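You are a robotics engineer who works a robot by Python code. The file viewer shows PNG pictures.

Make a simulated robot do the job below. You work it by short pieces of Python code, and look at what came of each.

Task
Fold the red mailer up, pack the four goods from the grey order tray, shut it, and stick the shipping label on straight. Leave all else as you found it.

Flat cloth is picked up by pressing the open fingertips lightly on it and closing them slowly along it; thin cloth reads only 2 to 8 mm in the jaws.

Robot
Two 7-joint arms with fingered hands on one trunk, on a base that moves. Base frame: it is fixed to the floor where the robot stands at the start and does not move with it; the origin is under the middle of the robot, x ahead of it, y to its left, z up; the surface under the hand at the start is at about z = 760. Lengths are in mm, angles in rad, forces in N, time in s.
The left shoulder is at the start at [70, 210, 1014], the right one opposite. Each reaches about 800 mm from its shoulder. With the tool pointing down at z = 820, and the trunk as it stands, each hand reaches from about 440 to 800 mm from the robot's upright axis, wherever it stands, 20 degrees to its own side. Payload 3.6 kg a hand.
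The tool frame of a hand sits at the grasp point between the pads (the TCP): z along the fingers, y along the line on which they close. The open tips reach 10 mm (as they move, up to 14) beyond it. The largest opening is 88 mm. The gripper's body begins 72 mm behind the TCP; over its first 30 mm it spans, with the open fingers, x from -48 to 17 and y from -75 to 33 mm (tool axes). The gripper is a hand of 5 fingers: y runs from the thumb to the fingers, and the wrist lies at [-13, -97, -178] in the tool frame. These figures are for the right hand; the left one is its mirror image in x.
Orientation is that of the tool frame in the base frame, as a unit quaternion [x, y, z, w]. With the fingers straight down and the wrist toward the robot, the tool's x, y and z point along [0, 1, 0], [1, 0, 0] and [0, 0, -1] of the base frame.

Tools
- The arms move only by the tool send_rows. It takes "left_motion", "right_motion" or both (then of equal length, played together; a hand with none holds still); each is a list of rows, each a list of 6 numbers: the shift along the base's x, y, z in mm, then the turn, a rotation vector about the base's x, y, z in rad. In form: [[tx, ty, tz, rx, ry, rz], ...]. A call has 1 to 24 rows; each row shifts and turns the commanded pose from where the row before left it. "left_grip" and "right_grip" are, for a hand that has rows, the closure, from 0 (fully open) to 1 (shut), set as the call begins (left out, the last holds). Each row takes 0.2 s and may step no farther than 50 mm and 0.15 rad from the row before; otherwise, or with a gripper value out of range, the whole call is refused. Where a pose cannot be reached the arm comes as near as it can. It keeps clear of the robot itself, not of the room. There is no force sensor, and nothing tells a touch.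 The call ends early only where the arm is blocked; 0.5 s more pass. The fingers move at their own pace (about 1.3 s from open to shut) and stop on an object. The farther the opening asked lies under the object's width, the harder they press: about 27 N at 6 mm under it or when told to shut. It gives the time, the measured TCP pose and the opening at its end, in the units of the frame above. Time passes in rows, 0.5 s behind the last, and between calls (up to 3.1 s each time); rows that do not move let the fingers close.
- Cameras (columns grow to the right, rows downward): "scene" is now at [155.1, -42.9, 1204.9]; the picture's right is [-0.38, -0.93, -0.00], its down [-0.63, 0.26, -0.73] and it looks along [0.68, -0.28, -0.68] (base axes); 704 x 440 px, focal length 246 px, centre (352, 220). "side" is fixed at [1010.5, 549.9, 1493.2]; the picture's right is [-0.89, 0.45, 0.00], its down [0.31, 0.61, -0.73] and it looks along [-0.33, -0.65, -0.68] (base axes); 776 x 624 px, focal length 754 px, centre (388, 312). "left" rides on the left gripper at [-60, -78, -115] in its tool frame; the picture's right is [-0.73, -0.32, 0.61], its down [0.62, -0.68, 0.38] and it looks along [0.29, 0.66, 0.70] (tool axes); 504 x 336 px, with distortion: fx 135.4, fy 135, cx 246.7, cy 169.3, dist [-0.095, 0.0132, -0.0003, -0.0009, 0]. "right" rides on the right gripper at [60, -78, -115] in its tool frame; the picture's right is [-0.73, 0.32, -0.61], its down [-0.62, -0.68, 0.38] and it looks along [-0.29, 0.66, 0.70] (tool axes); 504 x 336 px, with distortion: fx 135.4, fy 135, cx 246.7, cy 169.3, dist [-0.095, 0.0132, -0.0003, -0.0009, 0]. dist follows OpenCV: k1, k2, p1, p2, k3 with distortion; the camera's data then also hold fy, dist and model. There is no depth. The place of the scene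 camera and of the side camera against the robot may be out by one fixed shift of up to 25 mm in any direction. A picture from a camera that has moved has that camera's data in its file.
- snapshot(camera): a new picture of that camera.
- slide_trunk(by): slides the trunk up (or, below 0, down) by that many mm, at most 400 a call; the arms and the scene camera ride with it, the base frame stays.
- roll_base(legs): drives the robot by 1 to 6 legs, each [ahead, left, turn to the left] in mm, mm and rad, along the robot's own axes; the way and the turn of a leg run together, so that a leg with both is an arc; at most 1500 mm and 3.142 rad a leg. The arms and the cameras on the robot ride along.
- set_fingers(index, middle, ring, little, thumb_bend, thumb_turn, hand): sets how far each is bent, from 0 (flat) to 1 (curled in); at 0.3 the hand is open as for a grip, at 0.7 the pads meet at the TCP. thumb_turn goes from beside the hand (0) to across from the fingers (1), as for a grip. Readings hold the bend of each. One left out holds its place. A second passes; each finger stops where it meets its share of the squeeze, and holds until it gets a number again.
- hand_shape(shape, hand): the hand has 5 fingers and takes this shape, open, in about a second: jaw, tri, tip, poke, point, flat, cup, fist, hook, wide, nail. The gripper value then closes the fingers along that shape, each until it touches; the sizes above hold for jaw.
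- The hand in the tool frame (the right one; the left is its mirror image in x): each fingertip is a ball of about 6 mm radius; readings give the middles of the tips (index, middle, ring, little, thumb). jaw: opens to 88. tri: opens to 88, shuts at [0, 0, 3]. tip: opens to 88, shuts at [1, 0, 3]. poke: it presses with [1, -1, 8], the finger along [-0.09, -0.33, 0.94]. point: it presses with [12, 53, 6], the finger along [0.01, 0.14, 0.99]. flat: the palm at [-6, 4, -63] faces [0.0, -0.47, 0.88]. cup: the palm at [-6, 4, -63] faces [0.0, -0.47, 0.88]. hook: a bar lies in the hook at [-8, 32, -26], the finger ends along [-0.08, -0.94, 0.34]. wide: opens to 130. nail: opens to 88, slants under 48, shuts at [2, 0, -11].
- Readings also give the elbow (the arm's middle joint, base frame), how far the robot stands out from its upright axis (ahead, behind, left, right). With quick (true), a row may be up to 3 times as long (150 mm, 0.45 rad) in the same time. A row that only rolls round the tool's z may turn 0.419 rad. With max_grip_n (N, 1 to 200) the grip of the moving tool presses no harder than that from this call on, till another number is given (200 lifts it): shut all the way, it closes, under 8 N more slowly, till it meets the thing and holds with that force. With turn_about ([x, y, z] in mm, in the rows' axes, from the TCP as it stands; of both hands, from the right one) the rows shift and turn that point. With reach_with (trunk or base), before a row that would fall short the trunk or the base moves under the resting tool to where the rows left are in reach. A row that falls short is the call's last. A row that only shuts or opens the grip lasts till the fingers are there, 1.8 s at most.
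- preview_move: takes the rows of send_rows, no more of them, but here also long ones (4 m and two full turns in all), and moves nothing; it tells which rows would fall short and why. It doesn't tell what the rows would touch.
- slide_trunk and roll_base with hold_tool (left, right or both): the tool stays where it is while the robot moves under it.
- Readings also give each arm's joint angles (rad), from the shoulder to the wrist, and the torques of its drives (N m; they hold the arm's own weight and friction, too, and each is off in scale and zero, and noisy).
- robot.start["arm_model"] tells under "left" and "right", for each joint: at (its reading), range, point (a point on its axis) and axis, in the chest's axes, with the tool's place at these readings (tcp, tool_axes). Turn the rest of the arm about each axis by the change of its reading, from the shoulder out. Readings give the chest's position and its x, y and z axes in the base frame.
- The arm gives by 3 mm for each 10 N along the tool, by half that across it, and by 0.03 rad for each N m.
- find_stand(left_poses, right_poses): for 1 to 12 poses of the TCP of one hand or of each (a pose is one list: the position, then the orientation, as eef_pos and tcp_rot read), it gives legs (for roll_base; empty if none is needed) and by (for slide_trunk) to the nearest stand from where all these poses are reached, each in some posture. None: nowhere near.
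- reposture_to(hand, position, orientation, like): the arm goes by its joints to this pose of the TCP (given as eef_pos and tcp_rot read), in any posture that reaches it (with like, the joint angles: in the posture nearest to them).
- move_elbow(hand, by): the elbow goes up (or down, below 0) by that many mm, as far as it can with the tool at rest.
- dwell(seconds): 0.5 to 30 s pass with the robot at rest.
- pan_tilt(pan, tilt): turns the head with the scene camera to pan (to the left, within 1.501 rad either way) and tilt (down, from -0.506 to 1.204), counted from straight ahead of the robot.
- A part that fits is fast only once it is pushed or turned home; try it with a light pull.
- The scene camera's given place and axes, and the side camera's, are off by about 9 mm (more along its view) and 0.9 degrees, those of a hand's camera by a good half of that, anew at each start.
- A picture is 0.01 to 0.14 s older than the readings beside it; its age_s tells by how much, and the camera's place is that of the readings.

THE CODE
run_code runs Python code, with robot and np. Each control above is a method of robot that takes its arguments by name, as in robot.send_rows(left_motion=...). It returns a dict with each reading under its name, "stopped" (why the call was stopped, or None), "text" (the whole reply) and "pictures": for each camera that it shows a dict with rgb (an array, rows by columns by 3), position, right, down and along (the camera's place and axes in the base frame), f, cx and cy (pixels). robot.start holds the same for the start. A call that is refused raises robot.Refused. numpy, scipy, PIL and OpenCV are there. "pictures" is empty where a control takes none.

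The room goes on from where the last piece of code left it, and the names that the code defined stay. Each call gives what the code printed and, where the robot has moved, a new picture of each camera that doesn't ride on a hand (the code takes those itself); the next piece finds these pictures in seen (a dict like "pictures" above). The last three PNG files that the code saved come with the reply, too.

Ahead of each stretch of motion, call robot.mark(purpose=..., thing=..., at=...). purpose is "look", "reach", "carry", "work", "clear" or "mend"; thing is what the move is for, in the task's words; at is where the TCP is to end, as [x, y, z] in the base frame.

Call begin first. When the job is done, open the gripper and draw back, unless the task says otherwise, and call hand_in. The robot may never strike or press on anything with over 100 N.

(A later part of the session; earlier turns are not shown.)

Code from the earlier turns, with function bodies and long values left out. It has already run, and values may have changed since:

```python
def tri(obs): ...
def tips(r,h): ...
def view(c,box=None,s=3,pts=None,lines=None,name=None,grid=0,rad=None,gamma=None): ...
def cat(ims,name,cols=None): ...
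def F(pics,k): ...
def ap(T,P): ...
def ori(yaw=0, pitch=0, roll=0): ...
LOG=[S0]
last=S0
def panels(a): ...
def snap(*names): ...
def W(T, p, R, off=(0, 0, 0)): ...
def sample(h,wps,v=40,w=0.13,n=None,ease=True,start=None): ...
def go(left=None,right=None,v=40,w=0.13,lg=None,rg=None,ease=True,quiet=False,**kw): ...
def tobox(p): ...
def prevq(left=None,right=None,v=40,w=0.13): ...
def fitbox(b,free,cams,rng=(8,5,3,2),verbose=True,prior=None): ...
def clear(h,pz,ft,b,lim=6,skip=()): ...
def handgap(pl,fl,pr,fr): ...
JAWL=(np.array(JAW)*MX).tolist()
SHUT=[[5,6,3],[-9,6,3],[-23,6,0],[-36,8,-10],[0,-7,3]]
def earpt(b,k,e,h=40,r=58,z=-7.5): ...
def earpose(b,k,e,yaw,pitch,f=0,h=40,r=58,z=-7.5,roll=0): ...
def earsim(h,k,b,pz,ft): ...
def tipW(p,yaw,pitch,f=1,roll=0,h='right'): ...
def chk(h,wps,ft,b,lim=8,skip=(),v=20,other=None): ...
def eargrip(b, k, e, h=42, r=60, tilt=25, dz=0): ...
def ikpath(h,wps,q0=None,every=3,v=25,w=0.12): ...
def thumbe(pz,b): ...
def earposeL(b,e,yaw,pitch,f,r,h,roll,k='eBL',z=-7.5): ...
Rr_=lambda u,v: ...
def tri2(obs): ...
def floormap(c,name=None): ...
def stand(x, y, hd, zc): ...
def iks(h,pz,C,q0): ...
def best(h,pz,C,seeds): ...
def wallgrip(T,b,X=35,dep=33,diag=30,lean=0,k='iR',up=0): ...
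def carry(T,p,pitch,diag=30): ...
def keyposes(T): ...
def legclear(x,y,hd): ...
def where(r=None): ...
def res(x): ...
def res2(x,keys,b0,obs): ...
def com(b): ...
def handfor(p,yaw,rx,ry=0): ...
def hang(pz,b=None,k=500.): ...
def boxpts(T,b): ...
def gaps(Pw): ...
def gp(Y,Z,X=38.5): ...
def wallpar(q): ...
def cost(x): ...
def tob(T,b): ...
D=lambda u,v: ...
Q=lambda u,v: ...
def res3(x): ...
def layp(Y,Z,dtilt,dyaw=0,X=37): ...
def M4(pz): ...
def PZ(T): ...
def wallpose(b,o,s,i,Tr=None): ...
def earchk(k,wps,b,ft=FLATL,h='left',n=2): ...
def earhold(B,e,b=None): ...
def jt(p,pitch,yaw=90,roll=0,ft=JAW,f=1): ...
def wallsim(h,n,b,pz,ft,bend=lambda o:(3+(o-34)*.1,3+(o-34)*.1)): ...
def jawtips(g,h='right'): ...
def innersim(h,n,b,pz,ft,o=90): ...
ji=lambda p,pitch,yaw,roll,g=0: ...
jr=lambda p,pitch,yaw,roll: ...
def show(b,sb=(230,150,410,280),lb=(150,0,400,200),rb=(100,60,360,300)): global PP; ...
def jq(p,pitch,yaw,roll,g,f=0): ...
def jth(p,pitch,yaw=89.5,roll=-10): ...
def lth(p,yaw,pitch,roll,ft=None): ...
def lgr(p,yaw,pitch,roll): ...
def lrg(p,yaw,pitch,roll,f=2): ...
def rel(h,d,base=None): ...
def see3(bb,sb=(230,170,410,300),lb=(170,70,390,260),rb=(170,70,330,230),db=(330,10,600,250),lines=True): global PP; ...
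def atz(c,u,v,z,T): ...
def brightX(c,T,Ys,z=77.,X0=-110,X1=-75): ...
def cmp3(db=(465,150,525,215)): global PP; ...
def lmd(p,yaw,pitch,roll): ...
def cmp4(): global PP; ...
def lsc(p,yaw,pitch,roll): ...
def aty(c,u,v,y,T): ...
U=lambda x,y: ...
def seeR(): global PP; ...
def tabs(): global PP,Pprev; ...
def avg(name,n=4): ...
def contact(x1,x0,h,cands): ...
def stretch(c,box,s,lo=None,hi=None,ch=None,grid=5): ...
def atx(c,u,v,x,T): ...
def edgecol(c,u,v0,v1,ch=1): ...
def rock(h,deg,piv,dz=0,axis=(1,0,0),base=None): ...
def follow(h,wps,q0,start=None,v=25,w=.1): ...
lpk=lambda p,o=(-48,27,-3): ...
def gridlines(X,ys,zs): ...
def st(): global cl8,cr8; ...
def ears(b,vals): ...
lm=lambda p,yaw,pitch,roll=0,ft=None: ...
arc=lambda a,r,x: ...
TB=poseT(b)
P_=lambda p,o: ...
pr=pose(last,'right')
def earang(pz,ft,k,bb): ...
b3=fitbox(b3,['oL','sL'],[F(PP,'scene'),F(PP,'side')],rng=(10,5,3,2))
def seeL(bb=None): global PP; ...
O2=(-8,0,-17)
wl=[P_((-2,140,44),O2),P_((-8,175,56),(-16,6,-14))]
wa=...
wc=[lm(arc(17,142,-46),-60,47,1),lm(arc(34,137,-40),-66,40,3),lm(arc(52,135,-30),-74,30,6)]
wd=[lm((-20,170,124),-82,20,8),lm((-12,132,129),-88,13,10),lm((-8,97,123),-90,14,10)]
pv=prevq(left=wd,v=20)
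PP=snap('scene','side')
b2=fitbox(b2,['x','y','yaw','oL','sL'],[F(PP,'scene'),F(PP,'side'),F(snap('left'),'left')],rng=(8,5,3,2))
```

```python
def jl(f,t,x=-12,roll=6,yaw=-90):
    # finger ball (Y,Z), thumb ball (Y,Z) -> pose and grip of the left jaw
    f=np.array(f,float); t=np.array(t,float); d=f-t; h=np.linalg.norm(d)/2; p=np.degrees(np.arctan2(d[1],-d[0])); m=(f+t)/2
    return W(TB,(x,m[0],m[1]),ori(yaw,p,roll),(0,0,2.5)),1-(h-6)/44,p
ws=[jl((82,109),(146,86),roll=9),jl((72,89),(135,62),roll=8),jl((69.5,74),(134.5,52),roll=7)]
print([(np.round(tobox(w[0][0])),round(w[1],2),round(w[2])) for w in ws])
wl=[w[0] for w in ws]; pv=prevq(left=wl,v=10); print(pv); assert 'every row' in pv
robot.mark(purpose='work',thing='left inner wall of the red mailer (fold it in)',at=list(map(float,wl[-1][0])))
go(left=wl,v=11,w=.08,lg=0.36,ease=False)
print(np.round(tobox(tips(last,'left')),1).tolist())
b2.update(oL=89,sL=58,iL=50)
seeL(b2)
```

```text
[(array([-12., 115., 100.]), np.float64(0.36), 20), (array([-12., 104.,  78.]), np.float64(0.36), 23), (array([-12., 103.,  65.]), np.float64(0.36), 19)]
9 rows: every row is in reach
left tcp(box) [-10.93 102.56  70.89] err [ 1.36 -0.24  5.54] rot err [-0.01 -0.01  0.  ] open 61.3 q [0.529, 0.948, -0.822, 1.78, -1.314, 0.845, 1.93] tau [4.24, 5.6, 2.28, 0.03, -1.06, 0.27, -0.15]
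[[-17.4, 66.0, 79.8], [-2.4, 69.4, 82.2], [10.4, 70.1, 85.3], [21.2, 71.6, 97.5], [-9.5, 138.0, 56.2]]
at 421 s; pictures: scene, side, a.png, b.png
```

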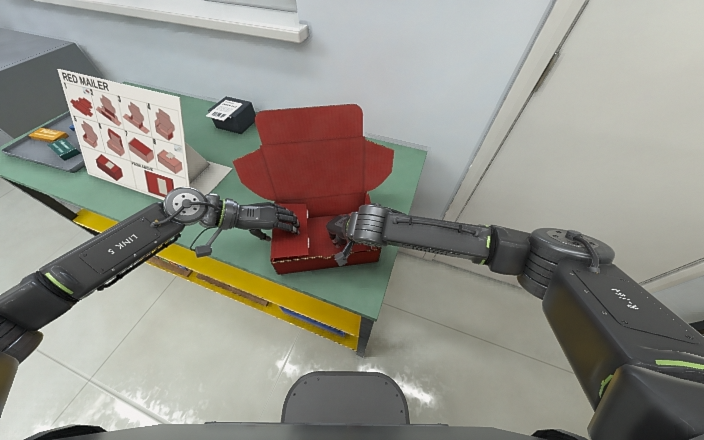

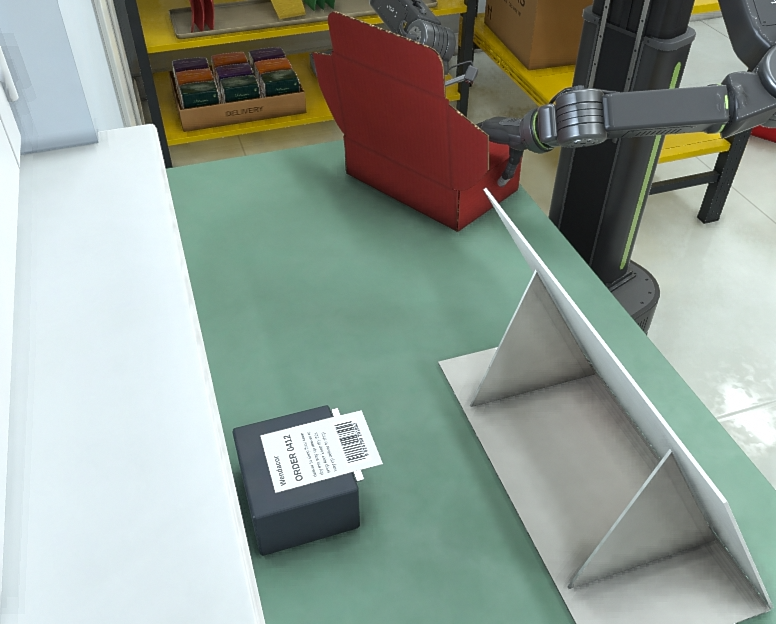

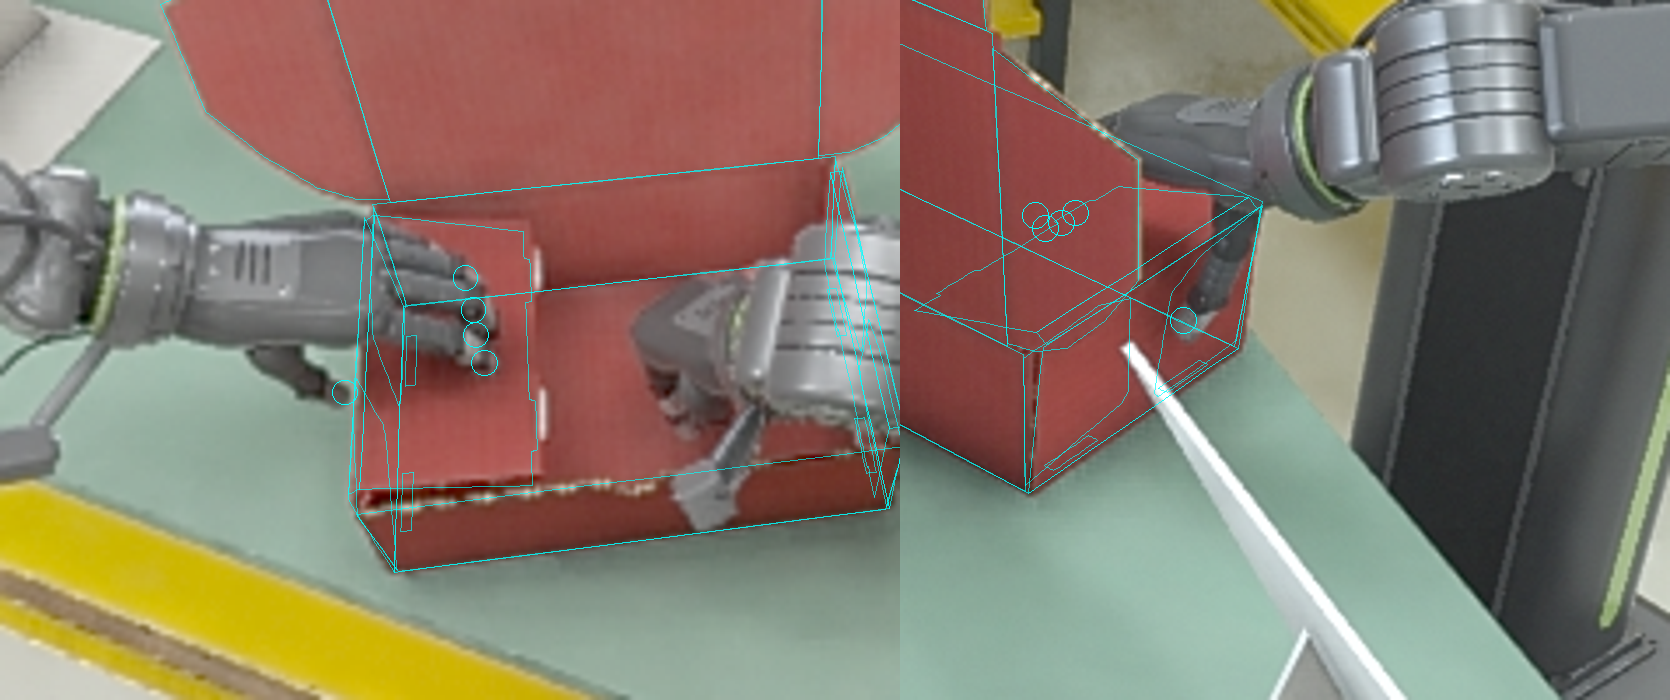

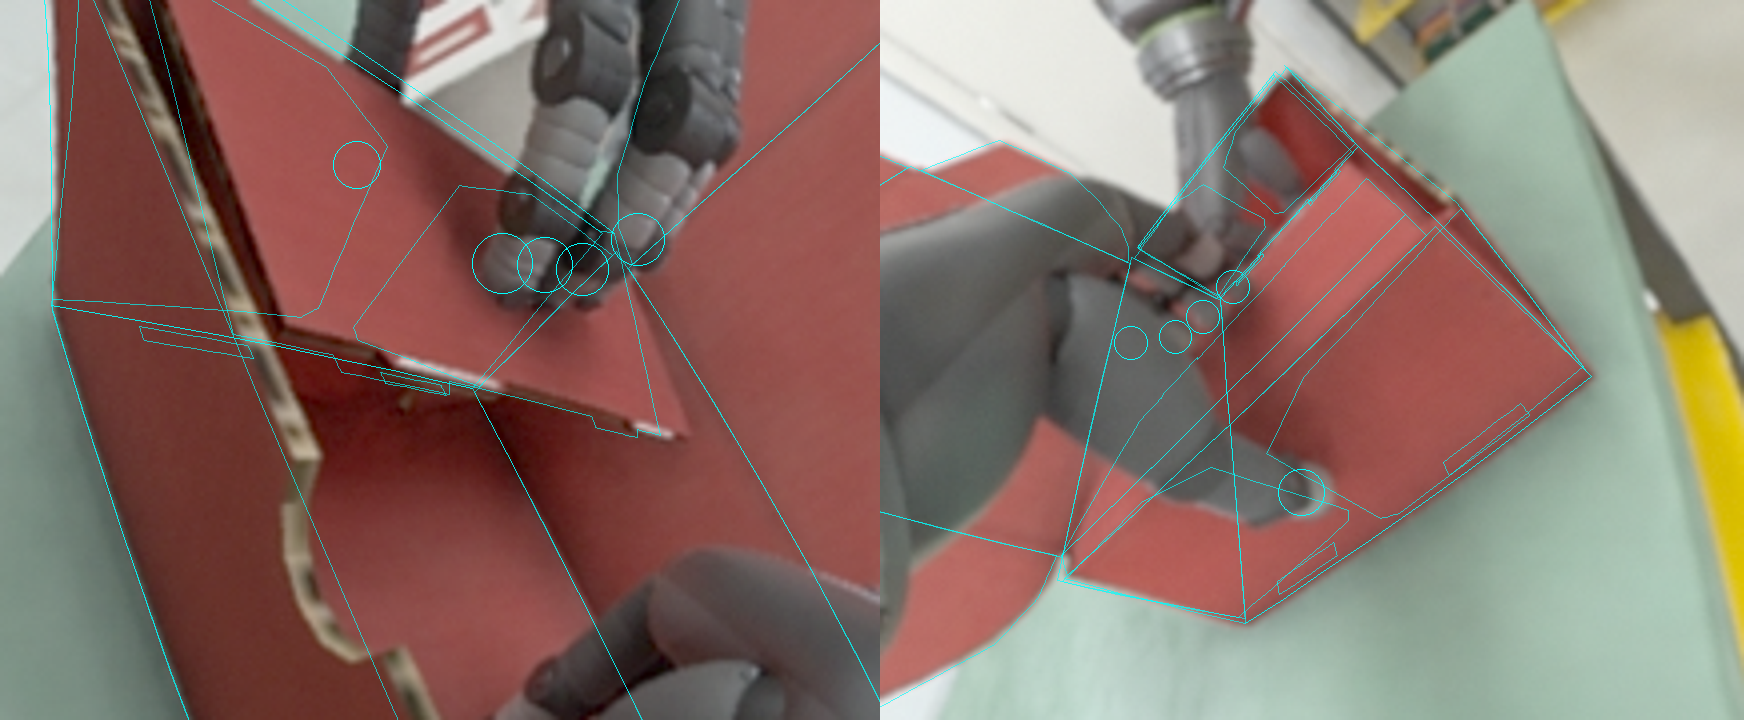

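```python
cr=avg('right',10); cl=avg('left',6)
def earL(vals,ks=('eFL','eBL')):
    L=[]
    for v in vals:
        P=panels(dict(b3,eFL=v,eBL=v))
        for k in ks: L.append(ap(TB,np.vstack([P[k],P[k][:1]])))
    return L
cat([view(cr,(160,0,330,150),5.5,gamma=.38),view(cr,(160,0,330,150),5.5,gamma=.38,lines=earL((90,105,120)))],'a.png')
view(cl,(230,100,350,220),7,gamma=.6,name='b.png',grid=10)
print(last['left_fingertips']); contact(last,LOG[-2],'left',{'tip':(-10,68,75)})
```

```text
[[-5.3, 37.7, 2.9], [9.9, 34.7, 1.3], [23.0, 34.5, -0.2], [35.3, 36.6, -10.8], [-0.4, -38.3, 2.3]]
tip [-1.3  1.  13. ] [3.7] [ 0.48 -0.4   0.15  0.13 -0.17  0.08  0.02]
at 421 s; pictures: a.png, b.png
```

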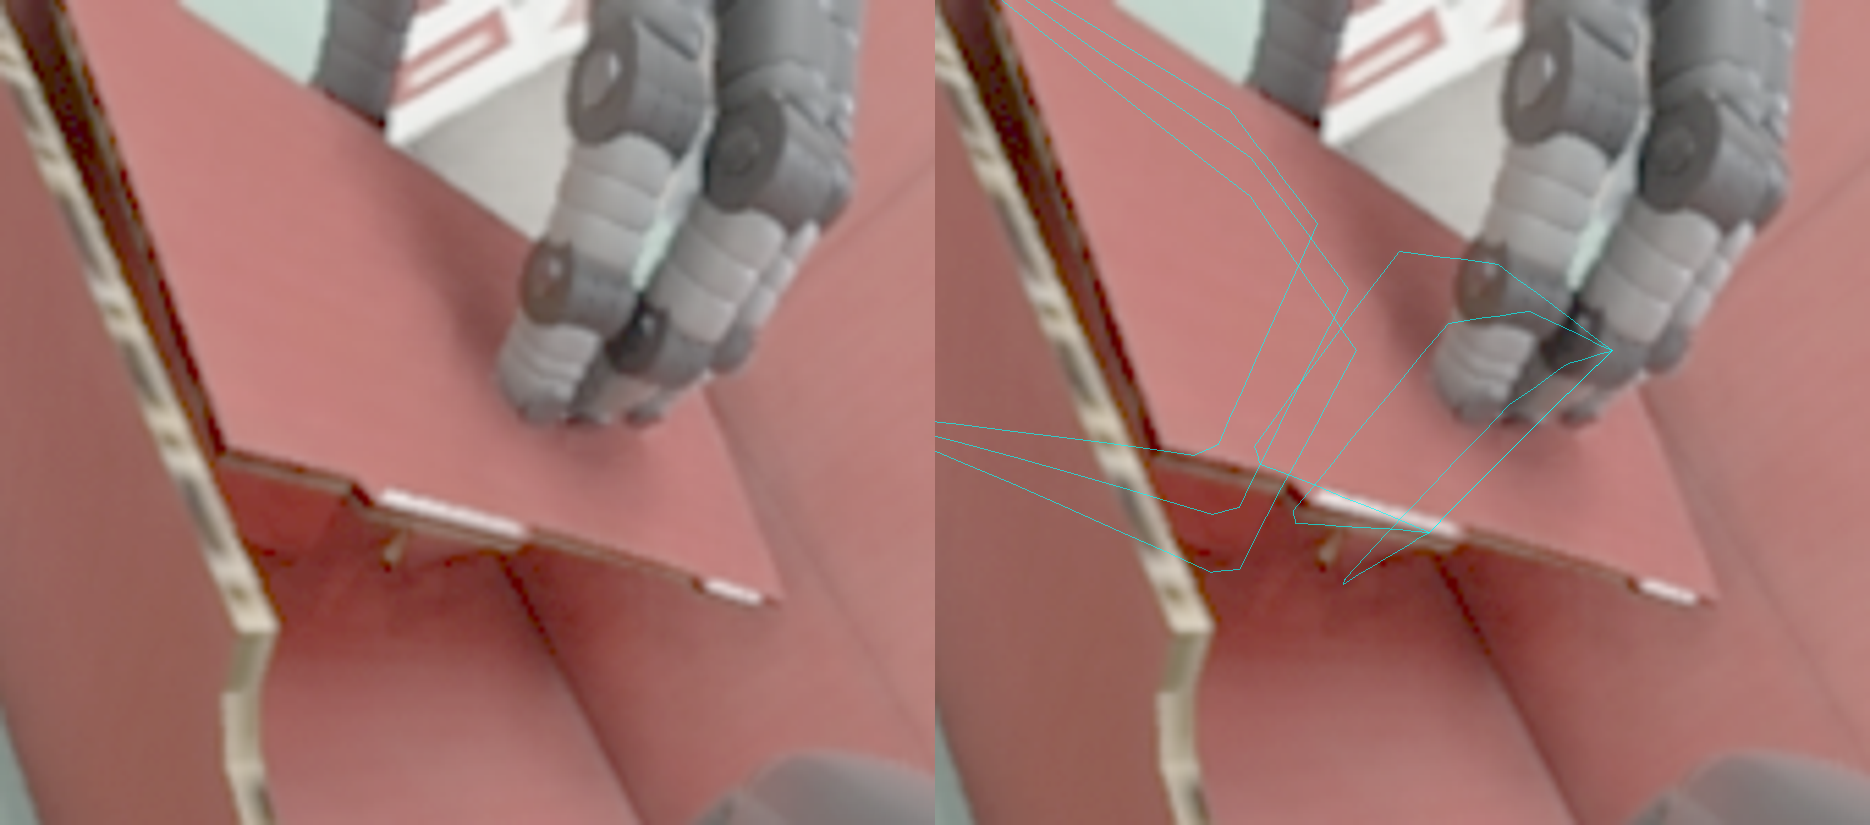

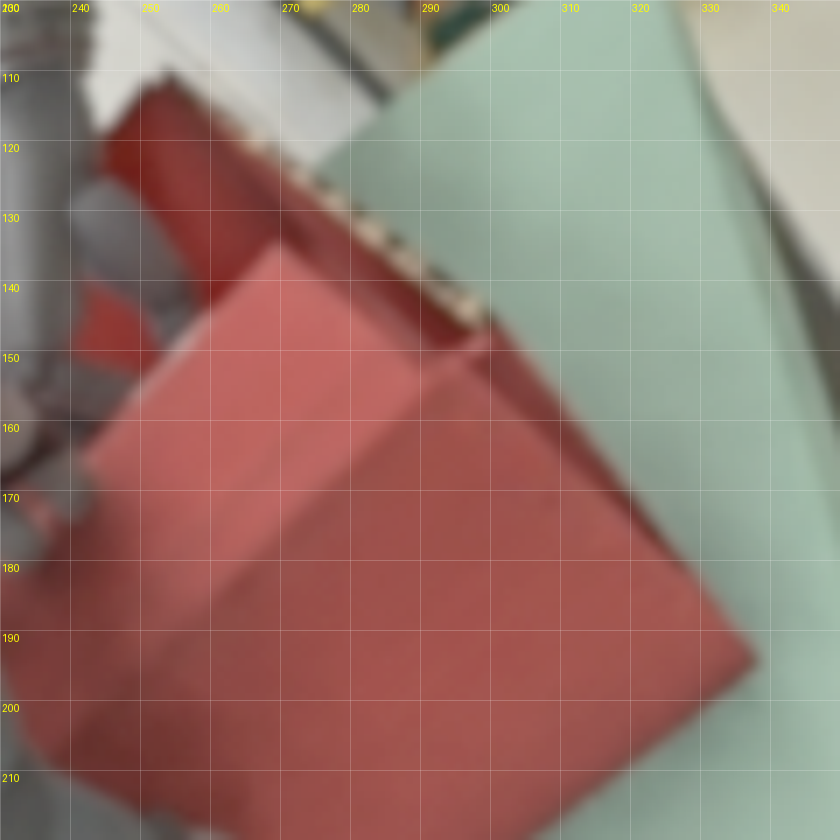

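```python
wl=[rel('left',(0,3,12)),rel('left',(0,10,21))]
robot.mark(purpose='mend',thing='left ears under the inner wall (let them spring back)',at=list(map(float,wl[-1][0])))
go(left=wl,v=7,ease=False)
def stL():
    global cr,cl
    print(np.round(tobox(tips(last,'left')),1).tolist())
    cr=avg('right',8); cl=avg('left',6)
    cat([view(cr,(160,0,330,150),5.5,gamma=.42,lines=None),view(cl,(230,100,350,230),6.3,gamma=.6,grid=10)],'a.png')
stL()
view(cr,(160,0,330,150),5.5,gamma=.38,lines=earL((90,105)),name='b.png')
```

```text
left tcp(box) [-11.58 112.12  87.79] err [ 0.7  -0.68  1.44] rot err [ 0.01 -0.   -0.  ] open 56.0 q [0.543, 0.995, -0.806, 1.819, -1.299, 0.866, 1.962] tau [8.49, 5.31, 5.88, 2.74, 0.46, -0.24, -0.04]
[[-18.0, 78.8, 95.2], [-3.8, 78.9, 97.2], [9.8, 79.4, 101.6], [20.6, 80.7, 113.8], [-9.4, 144.7, 74.4]]
at 424 s; pictures: scene, side, a.png, b.png
```

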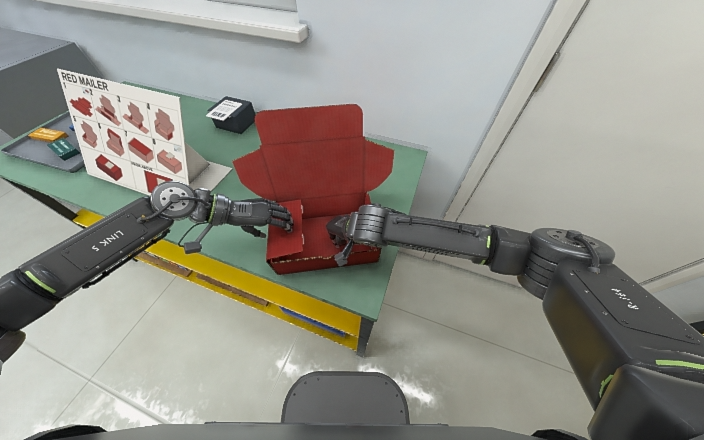

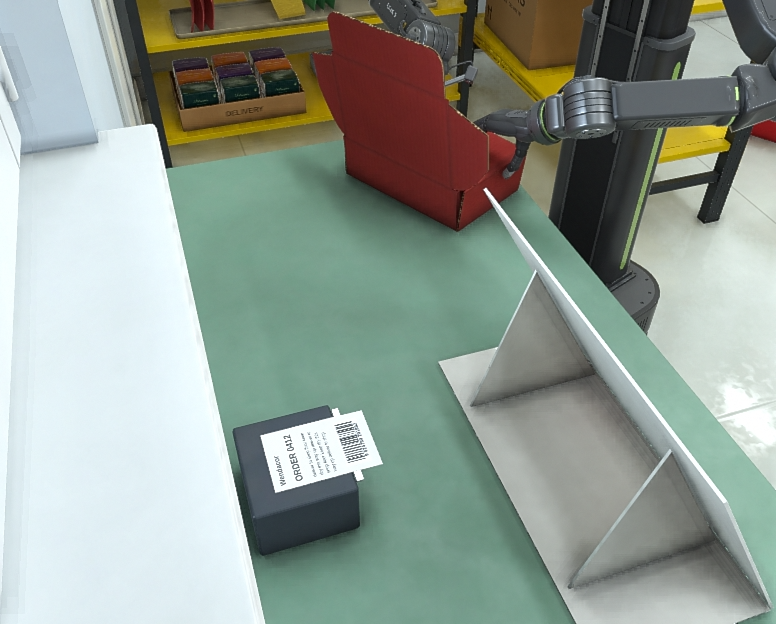

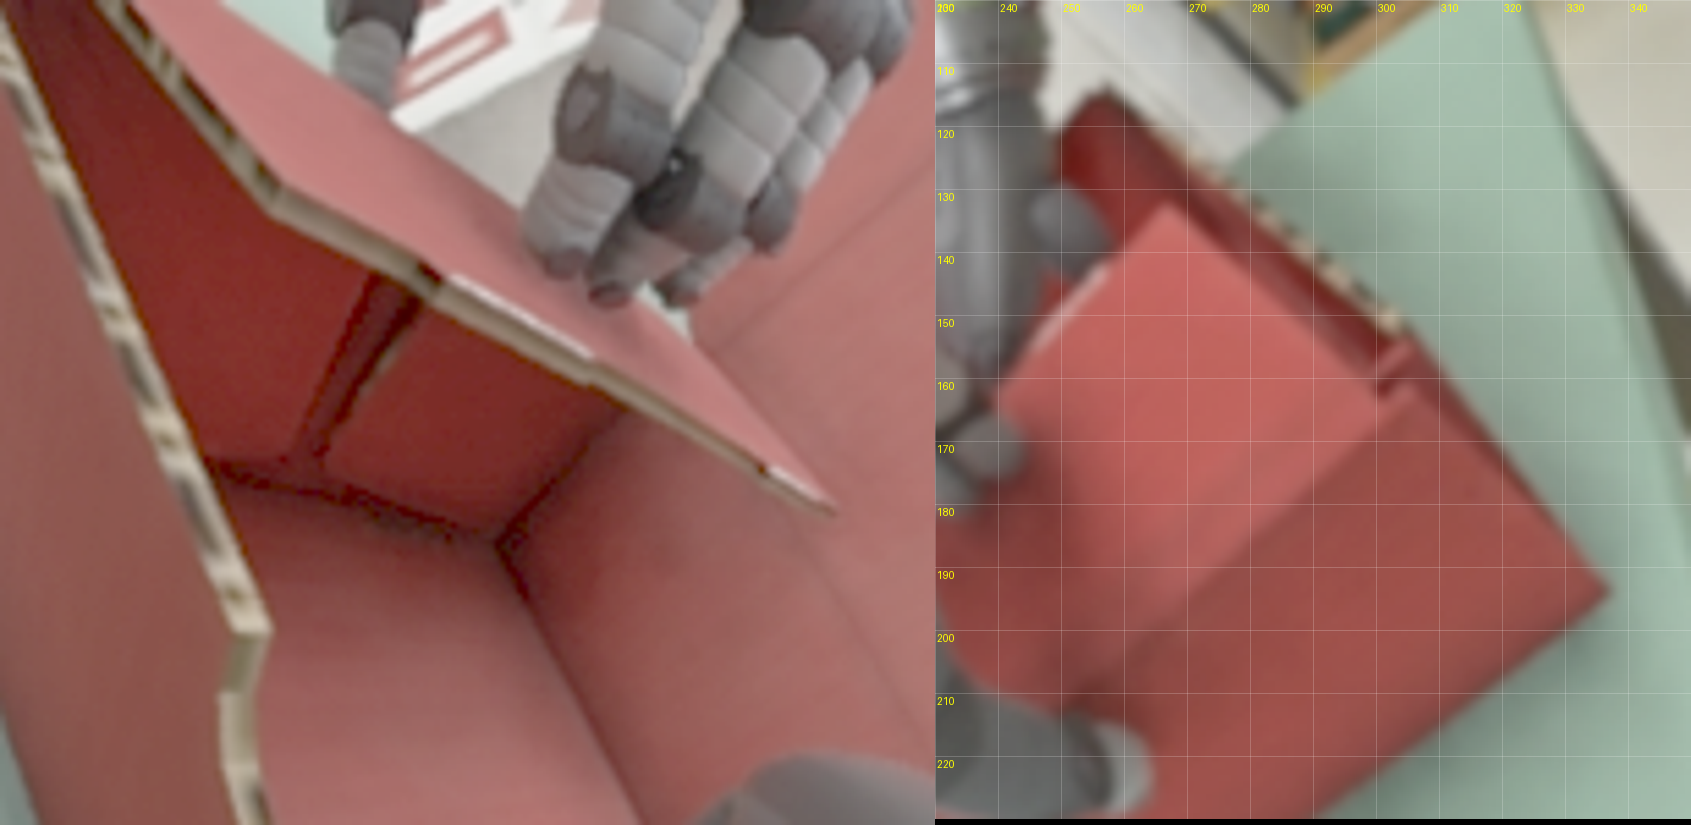

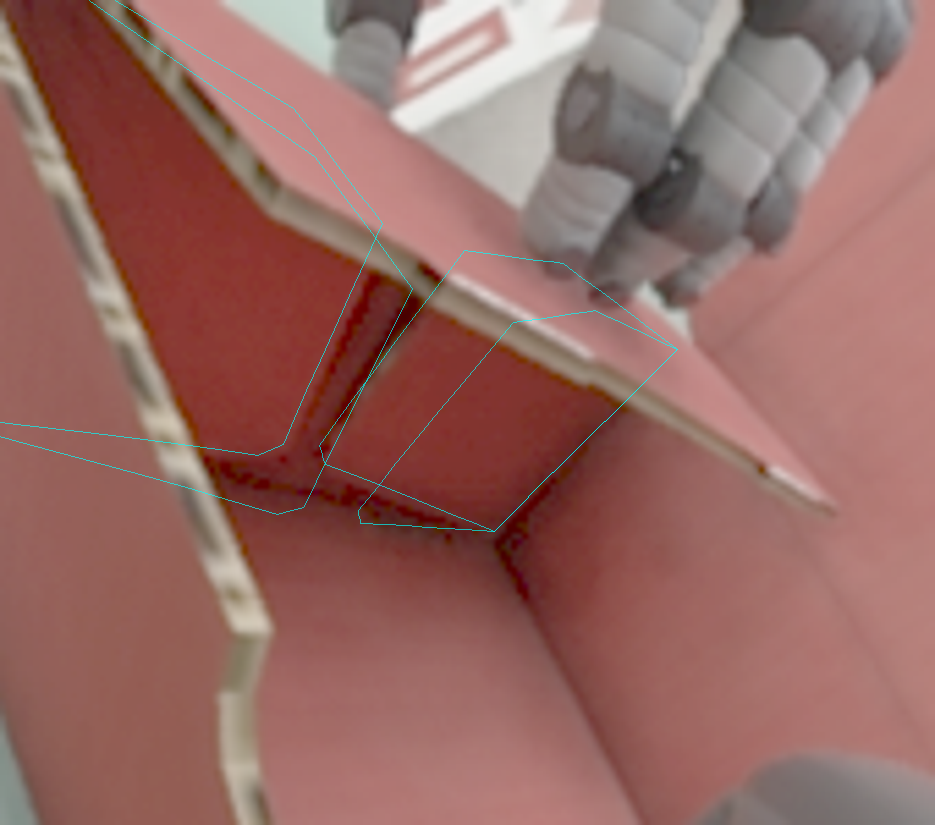

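```python
view(cl,(280,135,325,180),18,gamma=.6,grid=5,name='a.png')
print(np.round(tobox(cl['position']),1))
for nm,(u,v) in {'H1':(305.3,161.5),'bot':(337,194),'ear root':(305.5,153.5),'H2':(299.5,162),'end':(267,132)}.items():
    print(nm,[np.round(atz(cl,u,v,z,TB),1).tolist() for z in ((78,81,84) if nm!='bot' else (-1,1))],np.round(atx(cl,u,v,-81.5 if nm in('H1','bot') else -76,TB),1))
X,e=tri([(cl,267,132),(cr,160+275/5.5,195/5.5)]); print(np.round(tobox(X),1),e)
```

```text
[-83.1 225.4 163.6]
H1 [[-82.5, 129.2, 78.0], [-82.5, 132.6, 81.0], [-82.6, 135.9, 84.0]] [-81.5 -22.6 -57. ]
bot [[-81.5, 122.9, -1.0], [-81.5, 124.1, 1.0]] [-81.5 125.1   2.6]
ear root [[-87.7, 121.3, 78.0], [-87.6, 125.0, 81.0], [-87.4, 128.6, 84.0]] [-76.  387.  296.5]
H2 [[-78.6, 124.3, 78.0], [-78.7, 127.9, 81.0], [-78.9, 131.4, 84.0]] [-76.   68.1  30.4]
end [[-74.3, 17.2, 78.0], [-74.6, 24.5, 81.0], [-74.9, 31.7, 84.0]] [-76.   57.   94.4]
[-75.3  47.9  90.9] [0.37242006688669654, 0.3724200668868549]
at 424 s; pictures: a.png
```

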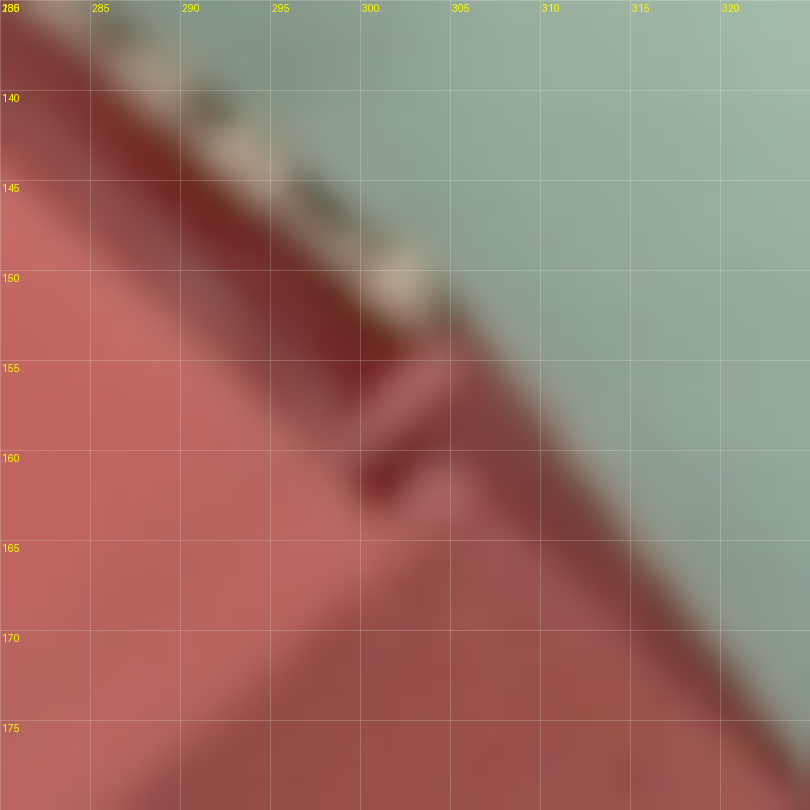

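```python
r0=last
robot.mark(purpose='work',thing='left inner wall of the red mailer (fold it in)',at=list(map(float,jl((84,57.5),(137,41))[0][0])))
s1=[jl((79,86),(141,64),roll=7),jl((79.5,73.5),(138.5,52),roll=7)]
print([(round(w[1],2),round(w[2])) for w in s1])
go(left=[w[0] for w in s1],v=6,w=.06,lg=round(s1[-1][1],3),ease=False,max_grip_n=200)
print(np.round(tobox(tips(last,'left')),1).tolist()); contact(last,r0,'left',{'tip':(-10,78,72)})
stL()
```

```text
[(np.float64(0.39), 20), (np.float64(0.42), 20)]
left tcp(box) [-12.19 109.79  67.09] err [ 0.09 -0.06  2.01] rot err [0.01 0.   0.  ] open 52.3 q [0.506, 0.96, -0.808, 1.766, -1.276, 0.846, 1.885] tau [7.49, 5.59, 5.25, 2.51, 0.23, -0.18, -0.08]
[[-19.7, 76.9, 74.5], [-5.1, 78.1, 76.3], [8.8, 79.9, 80.3], [21.0, 82.2, 92.0], [-10.5, 140.3, 54.1]]
tip [-0.2  0.2  2. ] [1.1] [-0.3   0.23  0.    0.2   0.01 -0.04 -0.03]
[[-19.7, 76.9, 74.5], [-5.1, 78.1, 76.3], [8.8, 79.9, 80.3], [21.0, 82.2, 92.0], [-10.5, 140.3, 54.1]]
at 425 s; pictures: scene, side, a.png
```

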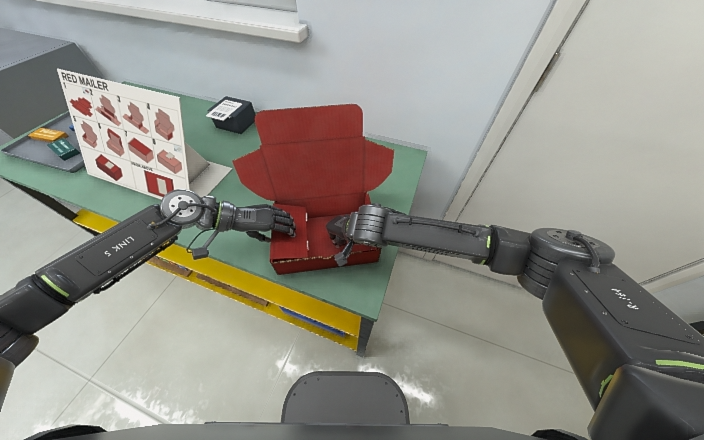

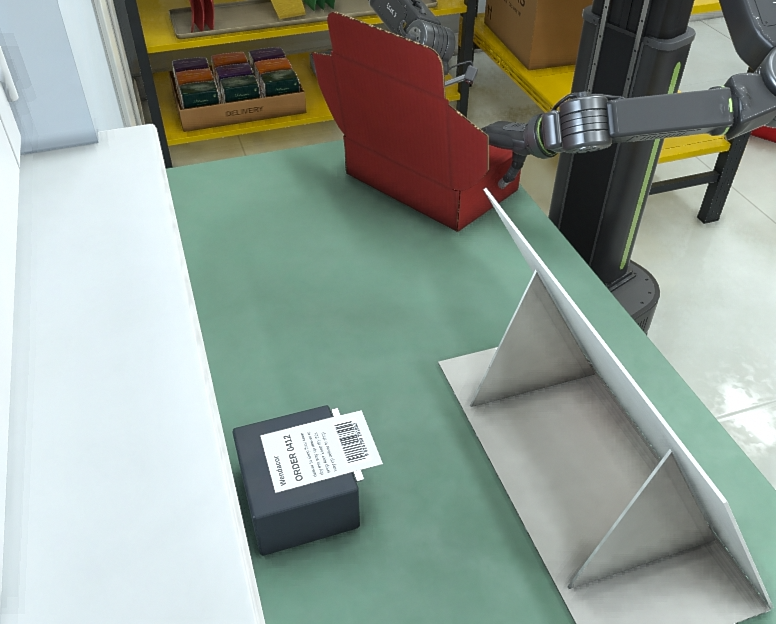

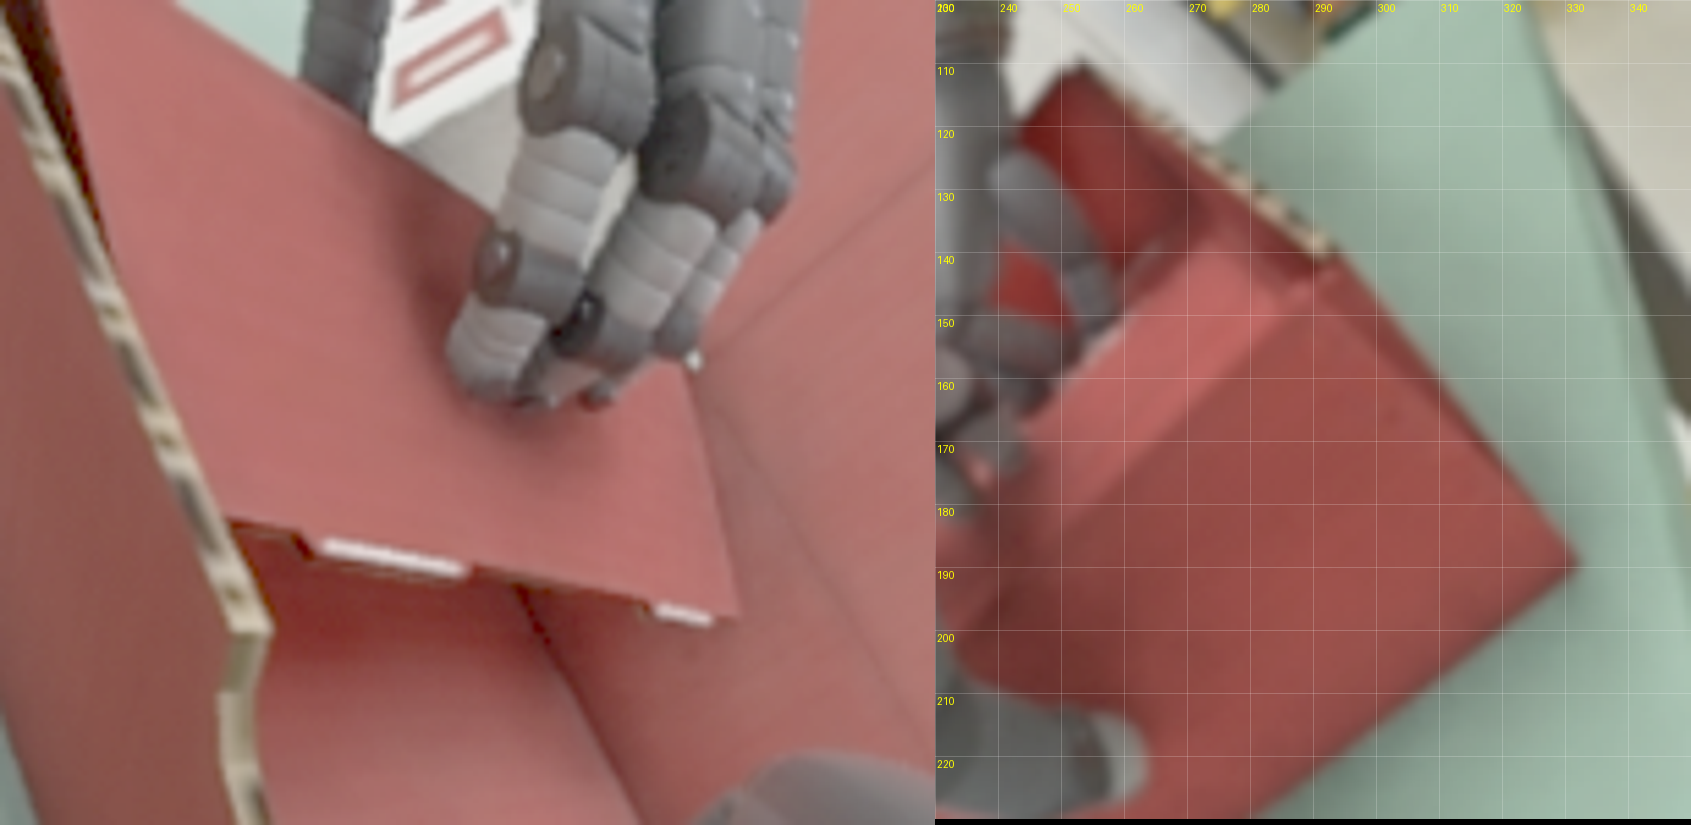

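```python
view(cl,(270,125,315,170),16,gamma=.6,grid=5,name='c.png')
s2=[jl((83,66),(140,47),roll=6),jl((87,57.5),(138.5,40),roll=6)]
print([(round(w[1],2),round(w[2])) for w in s2])
go(left=[w[0] for w in s2],v=6,w=.06,lg=round(s2[-1][1],3),ease=False)
contact(last,r0,'left',{'tip':(-10,86,58)})
stL(); view(cl,(265,120,310,165),16,gamma=.6,grid=5,name='b.png')
```

```text
[(np.float64(0.45), 18), (np.float64(0.52), 19)]
left tcp(box) [-11.81 113.9   52.39] err [0.44 0.35 1.29] rot err [ 0.01 -0.    0.  ] open 38.7 q [0.506, 0.946, -0.824, 1.731, -1.285, 0.857, 1.873] tau [8.92, 6.0, 5.31, 2.26, 0.07, -0.28, -0.01]
tip [-0.8 -0.7  1.3] [4.5] [ 0.71  0.16 -0.43  0.21 -0.09  0.    0.05]
[[-17.5, 87.4, 58.0], [-2.7, 87.0, 59.3], [9.9, 92.2, 62.7], [21.3, 94.3, 74.0], [-10.6, 134.4, 44.0]]
at 426 s; pictures: scene, side, c.png, a.png, b.png
```

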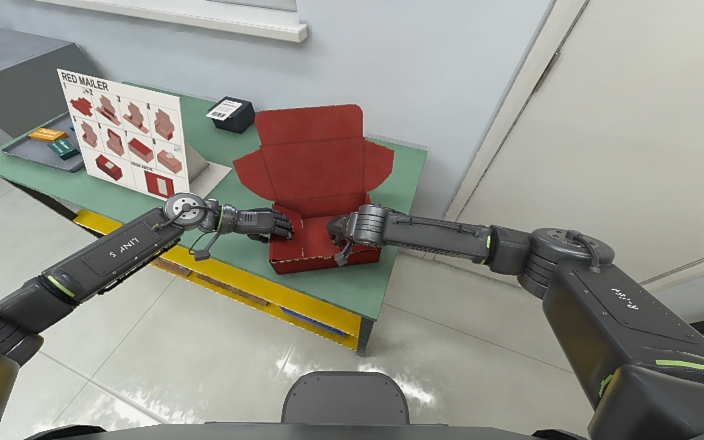

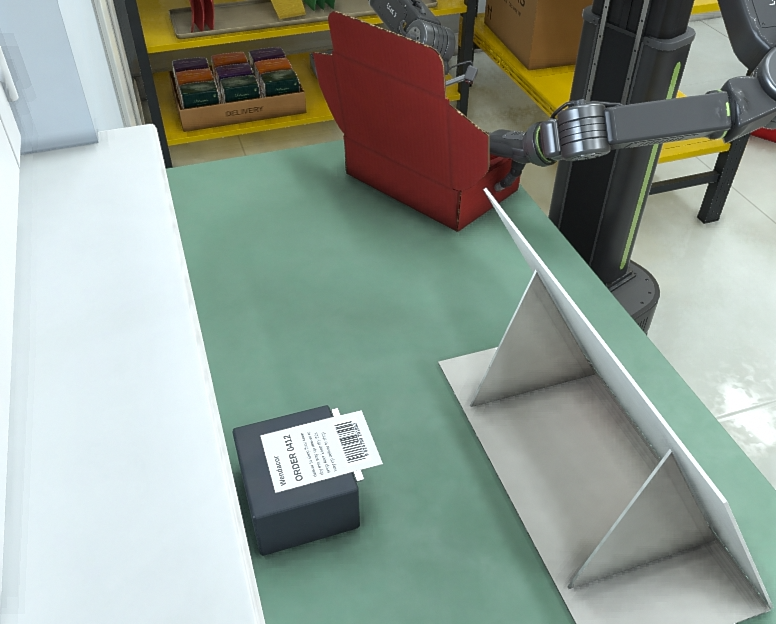

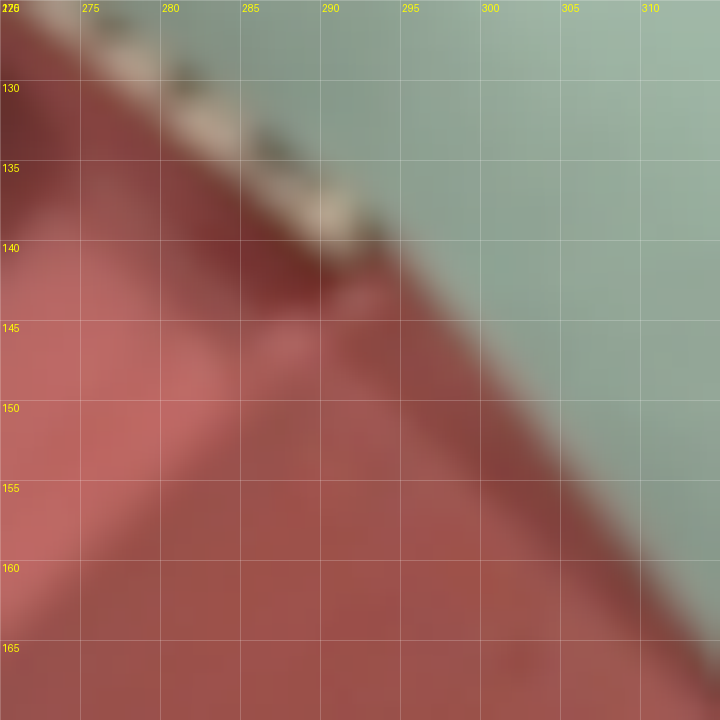

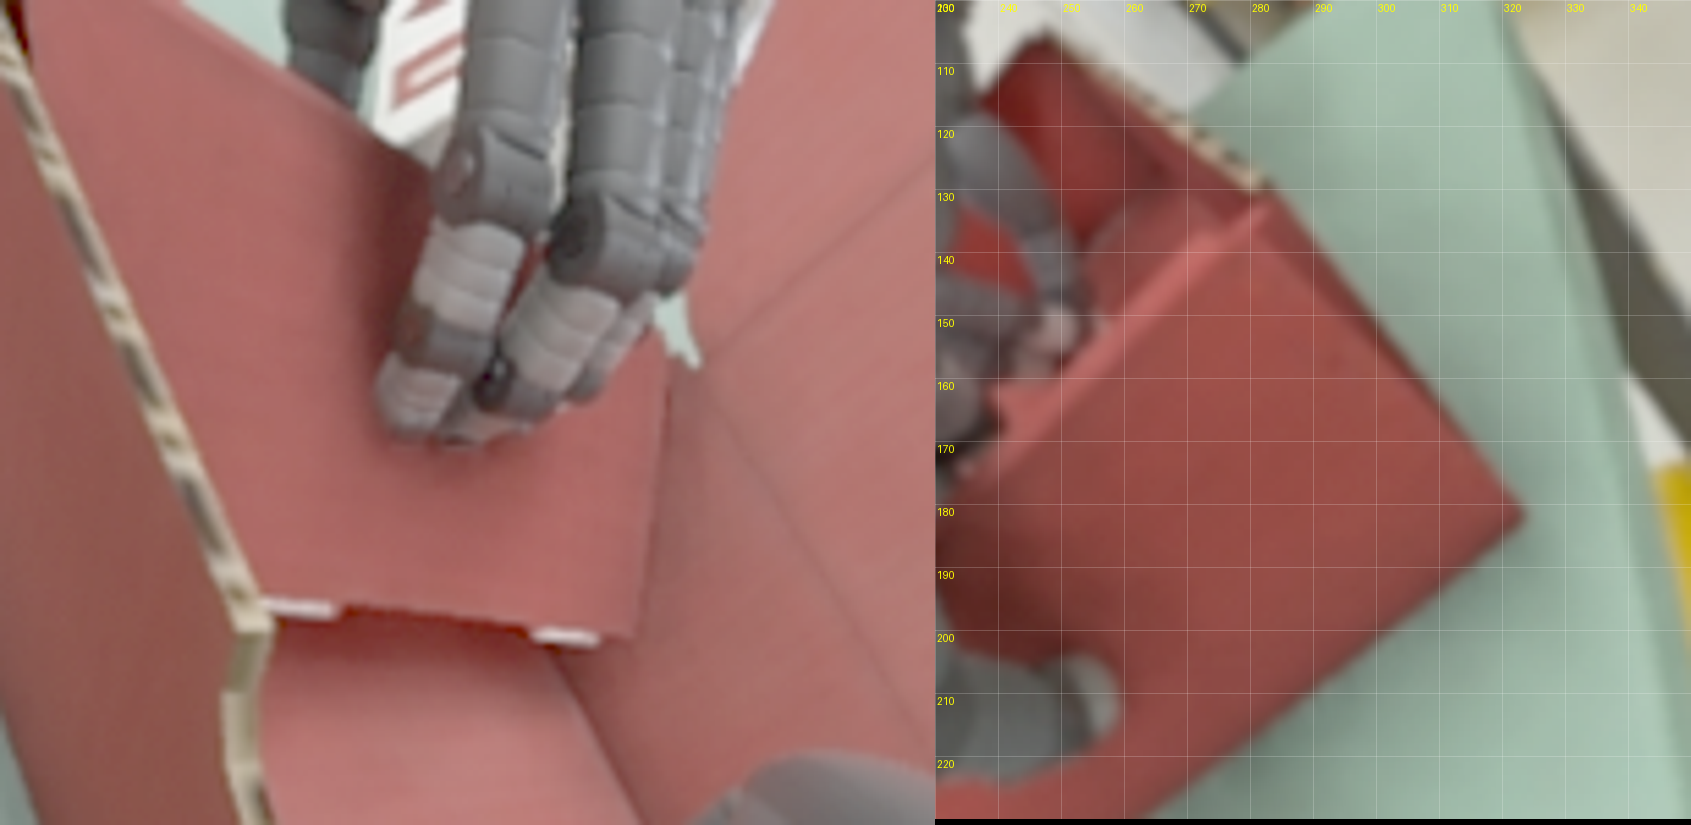

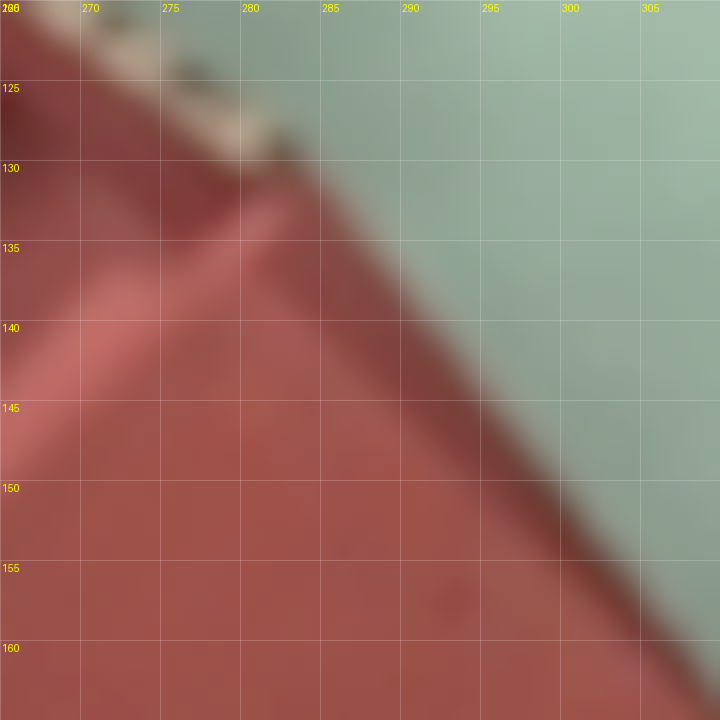

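```python
s3=[jl((93,50),(141,38),roll=6),jl((97,41),(138.5,33),roll=5)]
print([(round(w[1],2),round(w[2])) for w in s3])
go(left=[w[0] for w in s3],v=5,w=.05,lg=round(s3[-1][1],3),ease=False)
contact(last,r0,'left',{'tip':(-10,96,44)})
stL(); view(cl,(245,105,305,165),13,gamma=.6,grid=5,name='b.png')
```

```text
[(np.float64(0.57), 14), (np.float64(0.66), 11)]
left tcp(box) [-10.05 120.38  41.79] err [2.16 2.16 2.34] rot err [ 0. -0. -0.] open 25.7 q [0.576, 0.944, -0.902, 1.744, -1.447, 0.883, 2.035] tau [7.96, 4.37, 4.76, 2.99, 0.23, -0.67, -0.05]
tip [-2.   3.8  3.8] [3.8] [ 0.07  0.51 -0.36  0.47 -0.05 -0.07  0.01]
[[-15.6, 101.8, 41.2], [-1.1, 102.1, 42.7], [12.3, 101.9, 47.0], [24.8, 105.6, 58.0], [-9.7, 132.4, 38.2]]
at 428 s; pictures: scene, side, a.png, b.png
```

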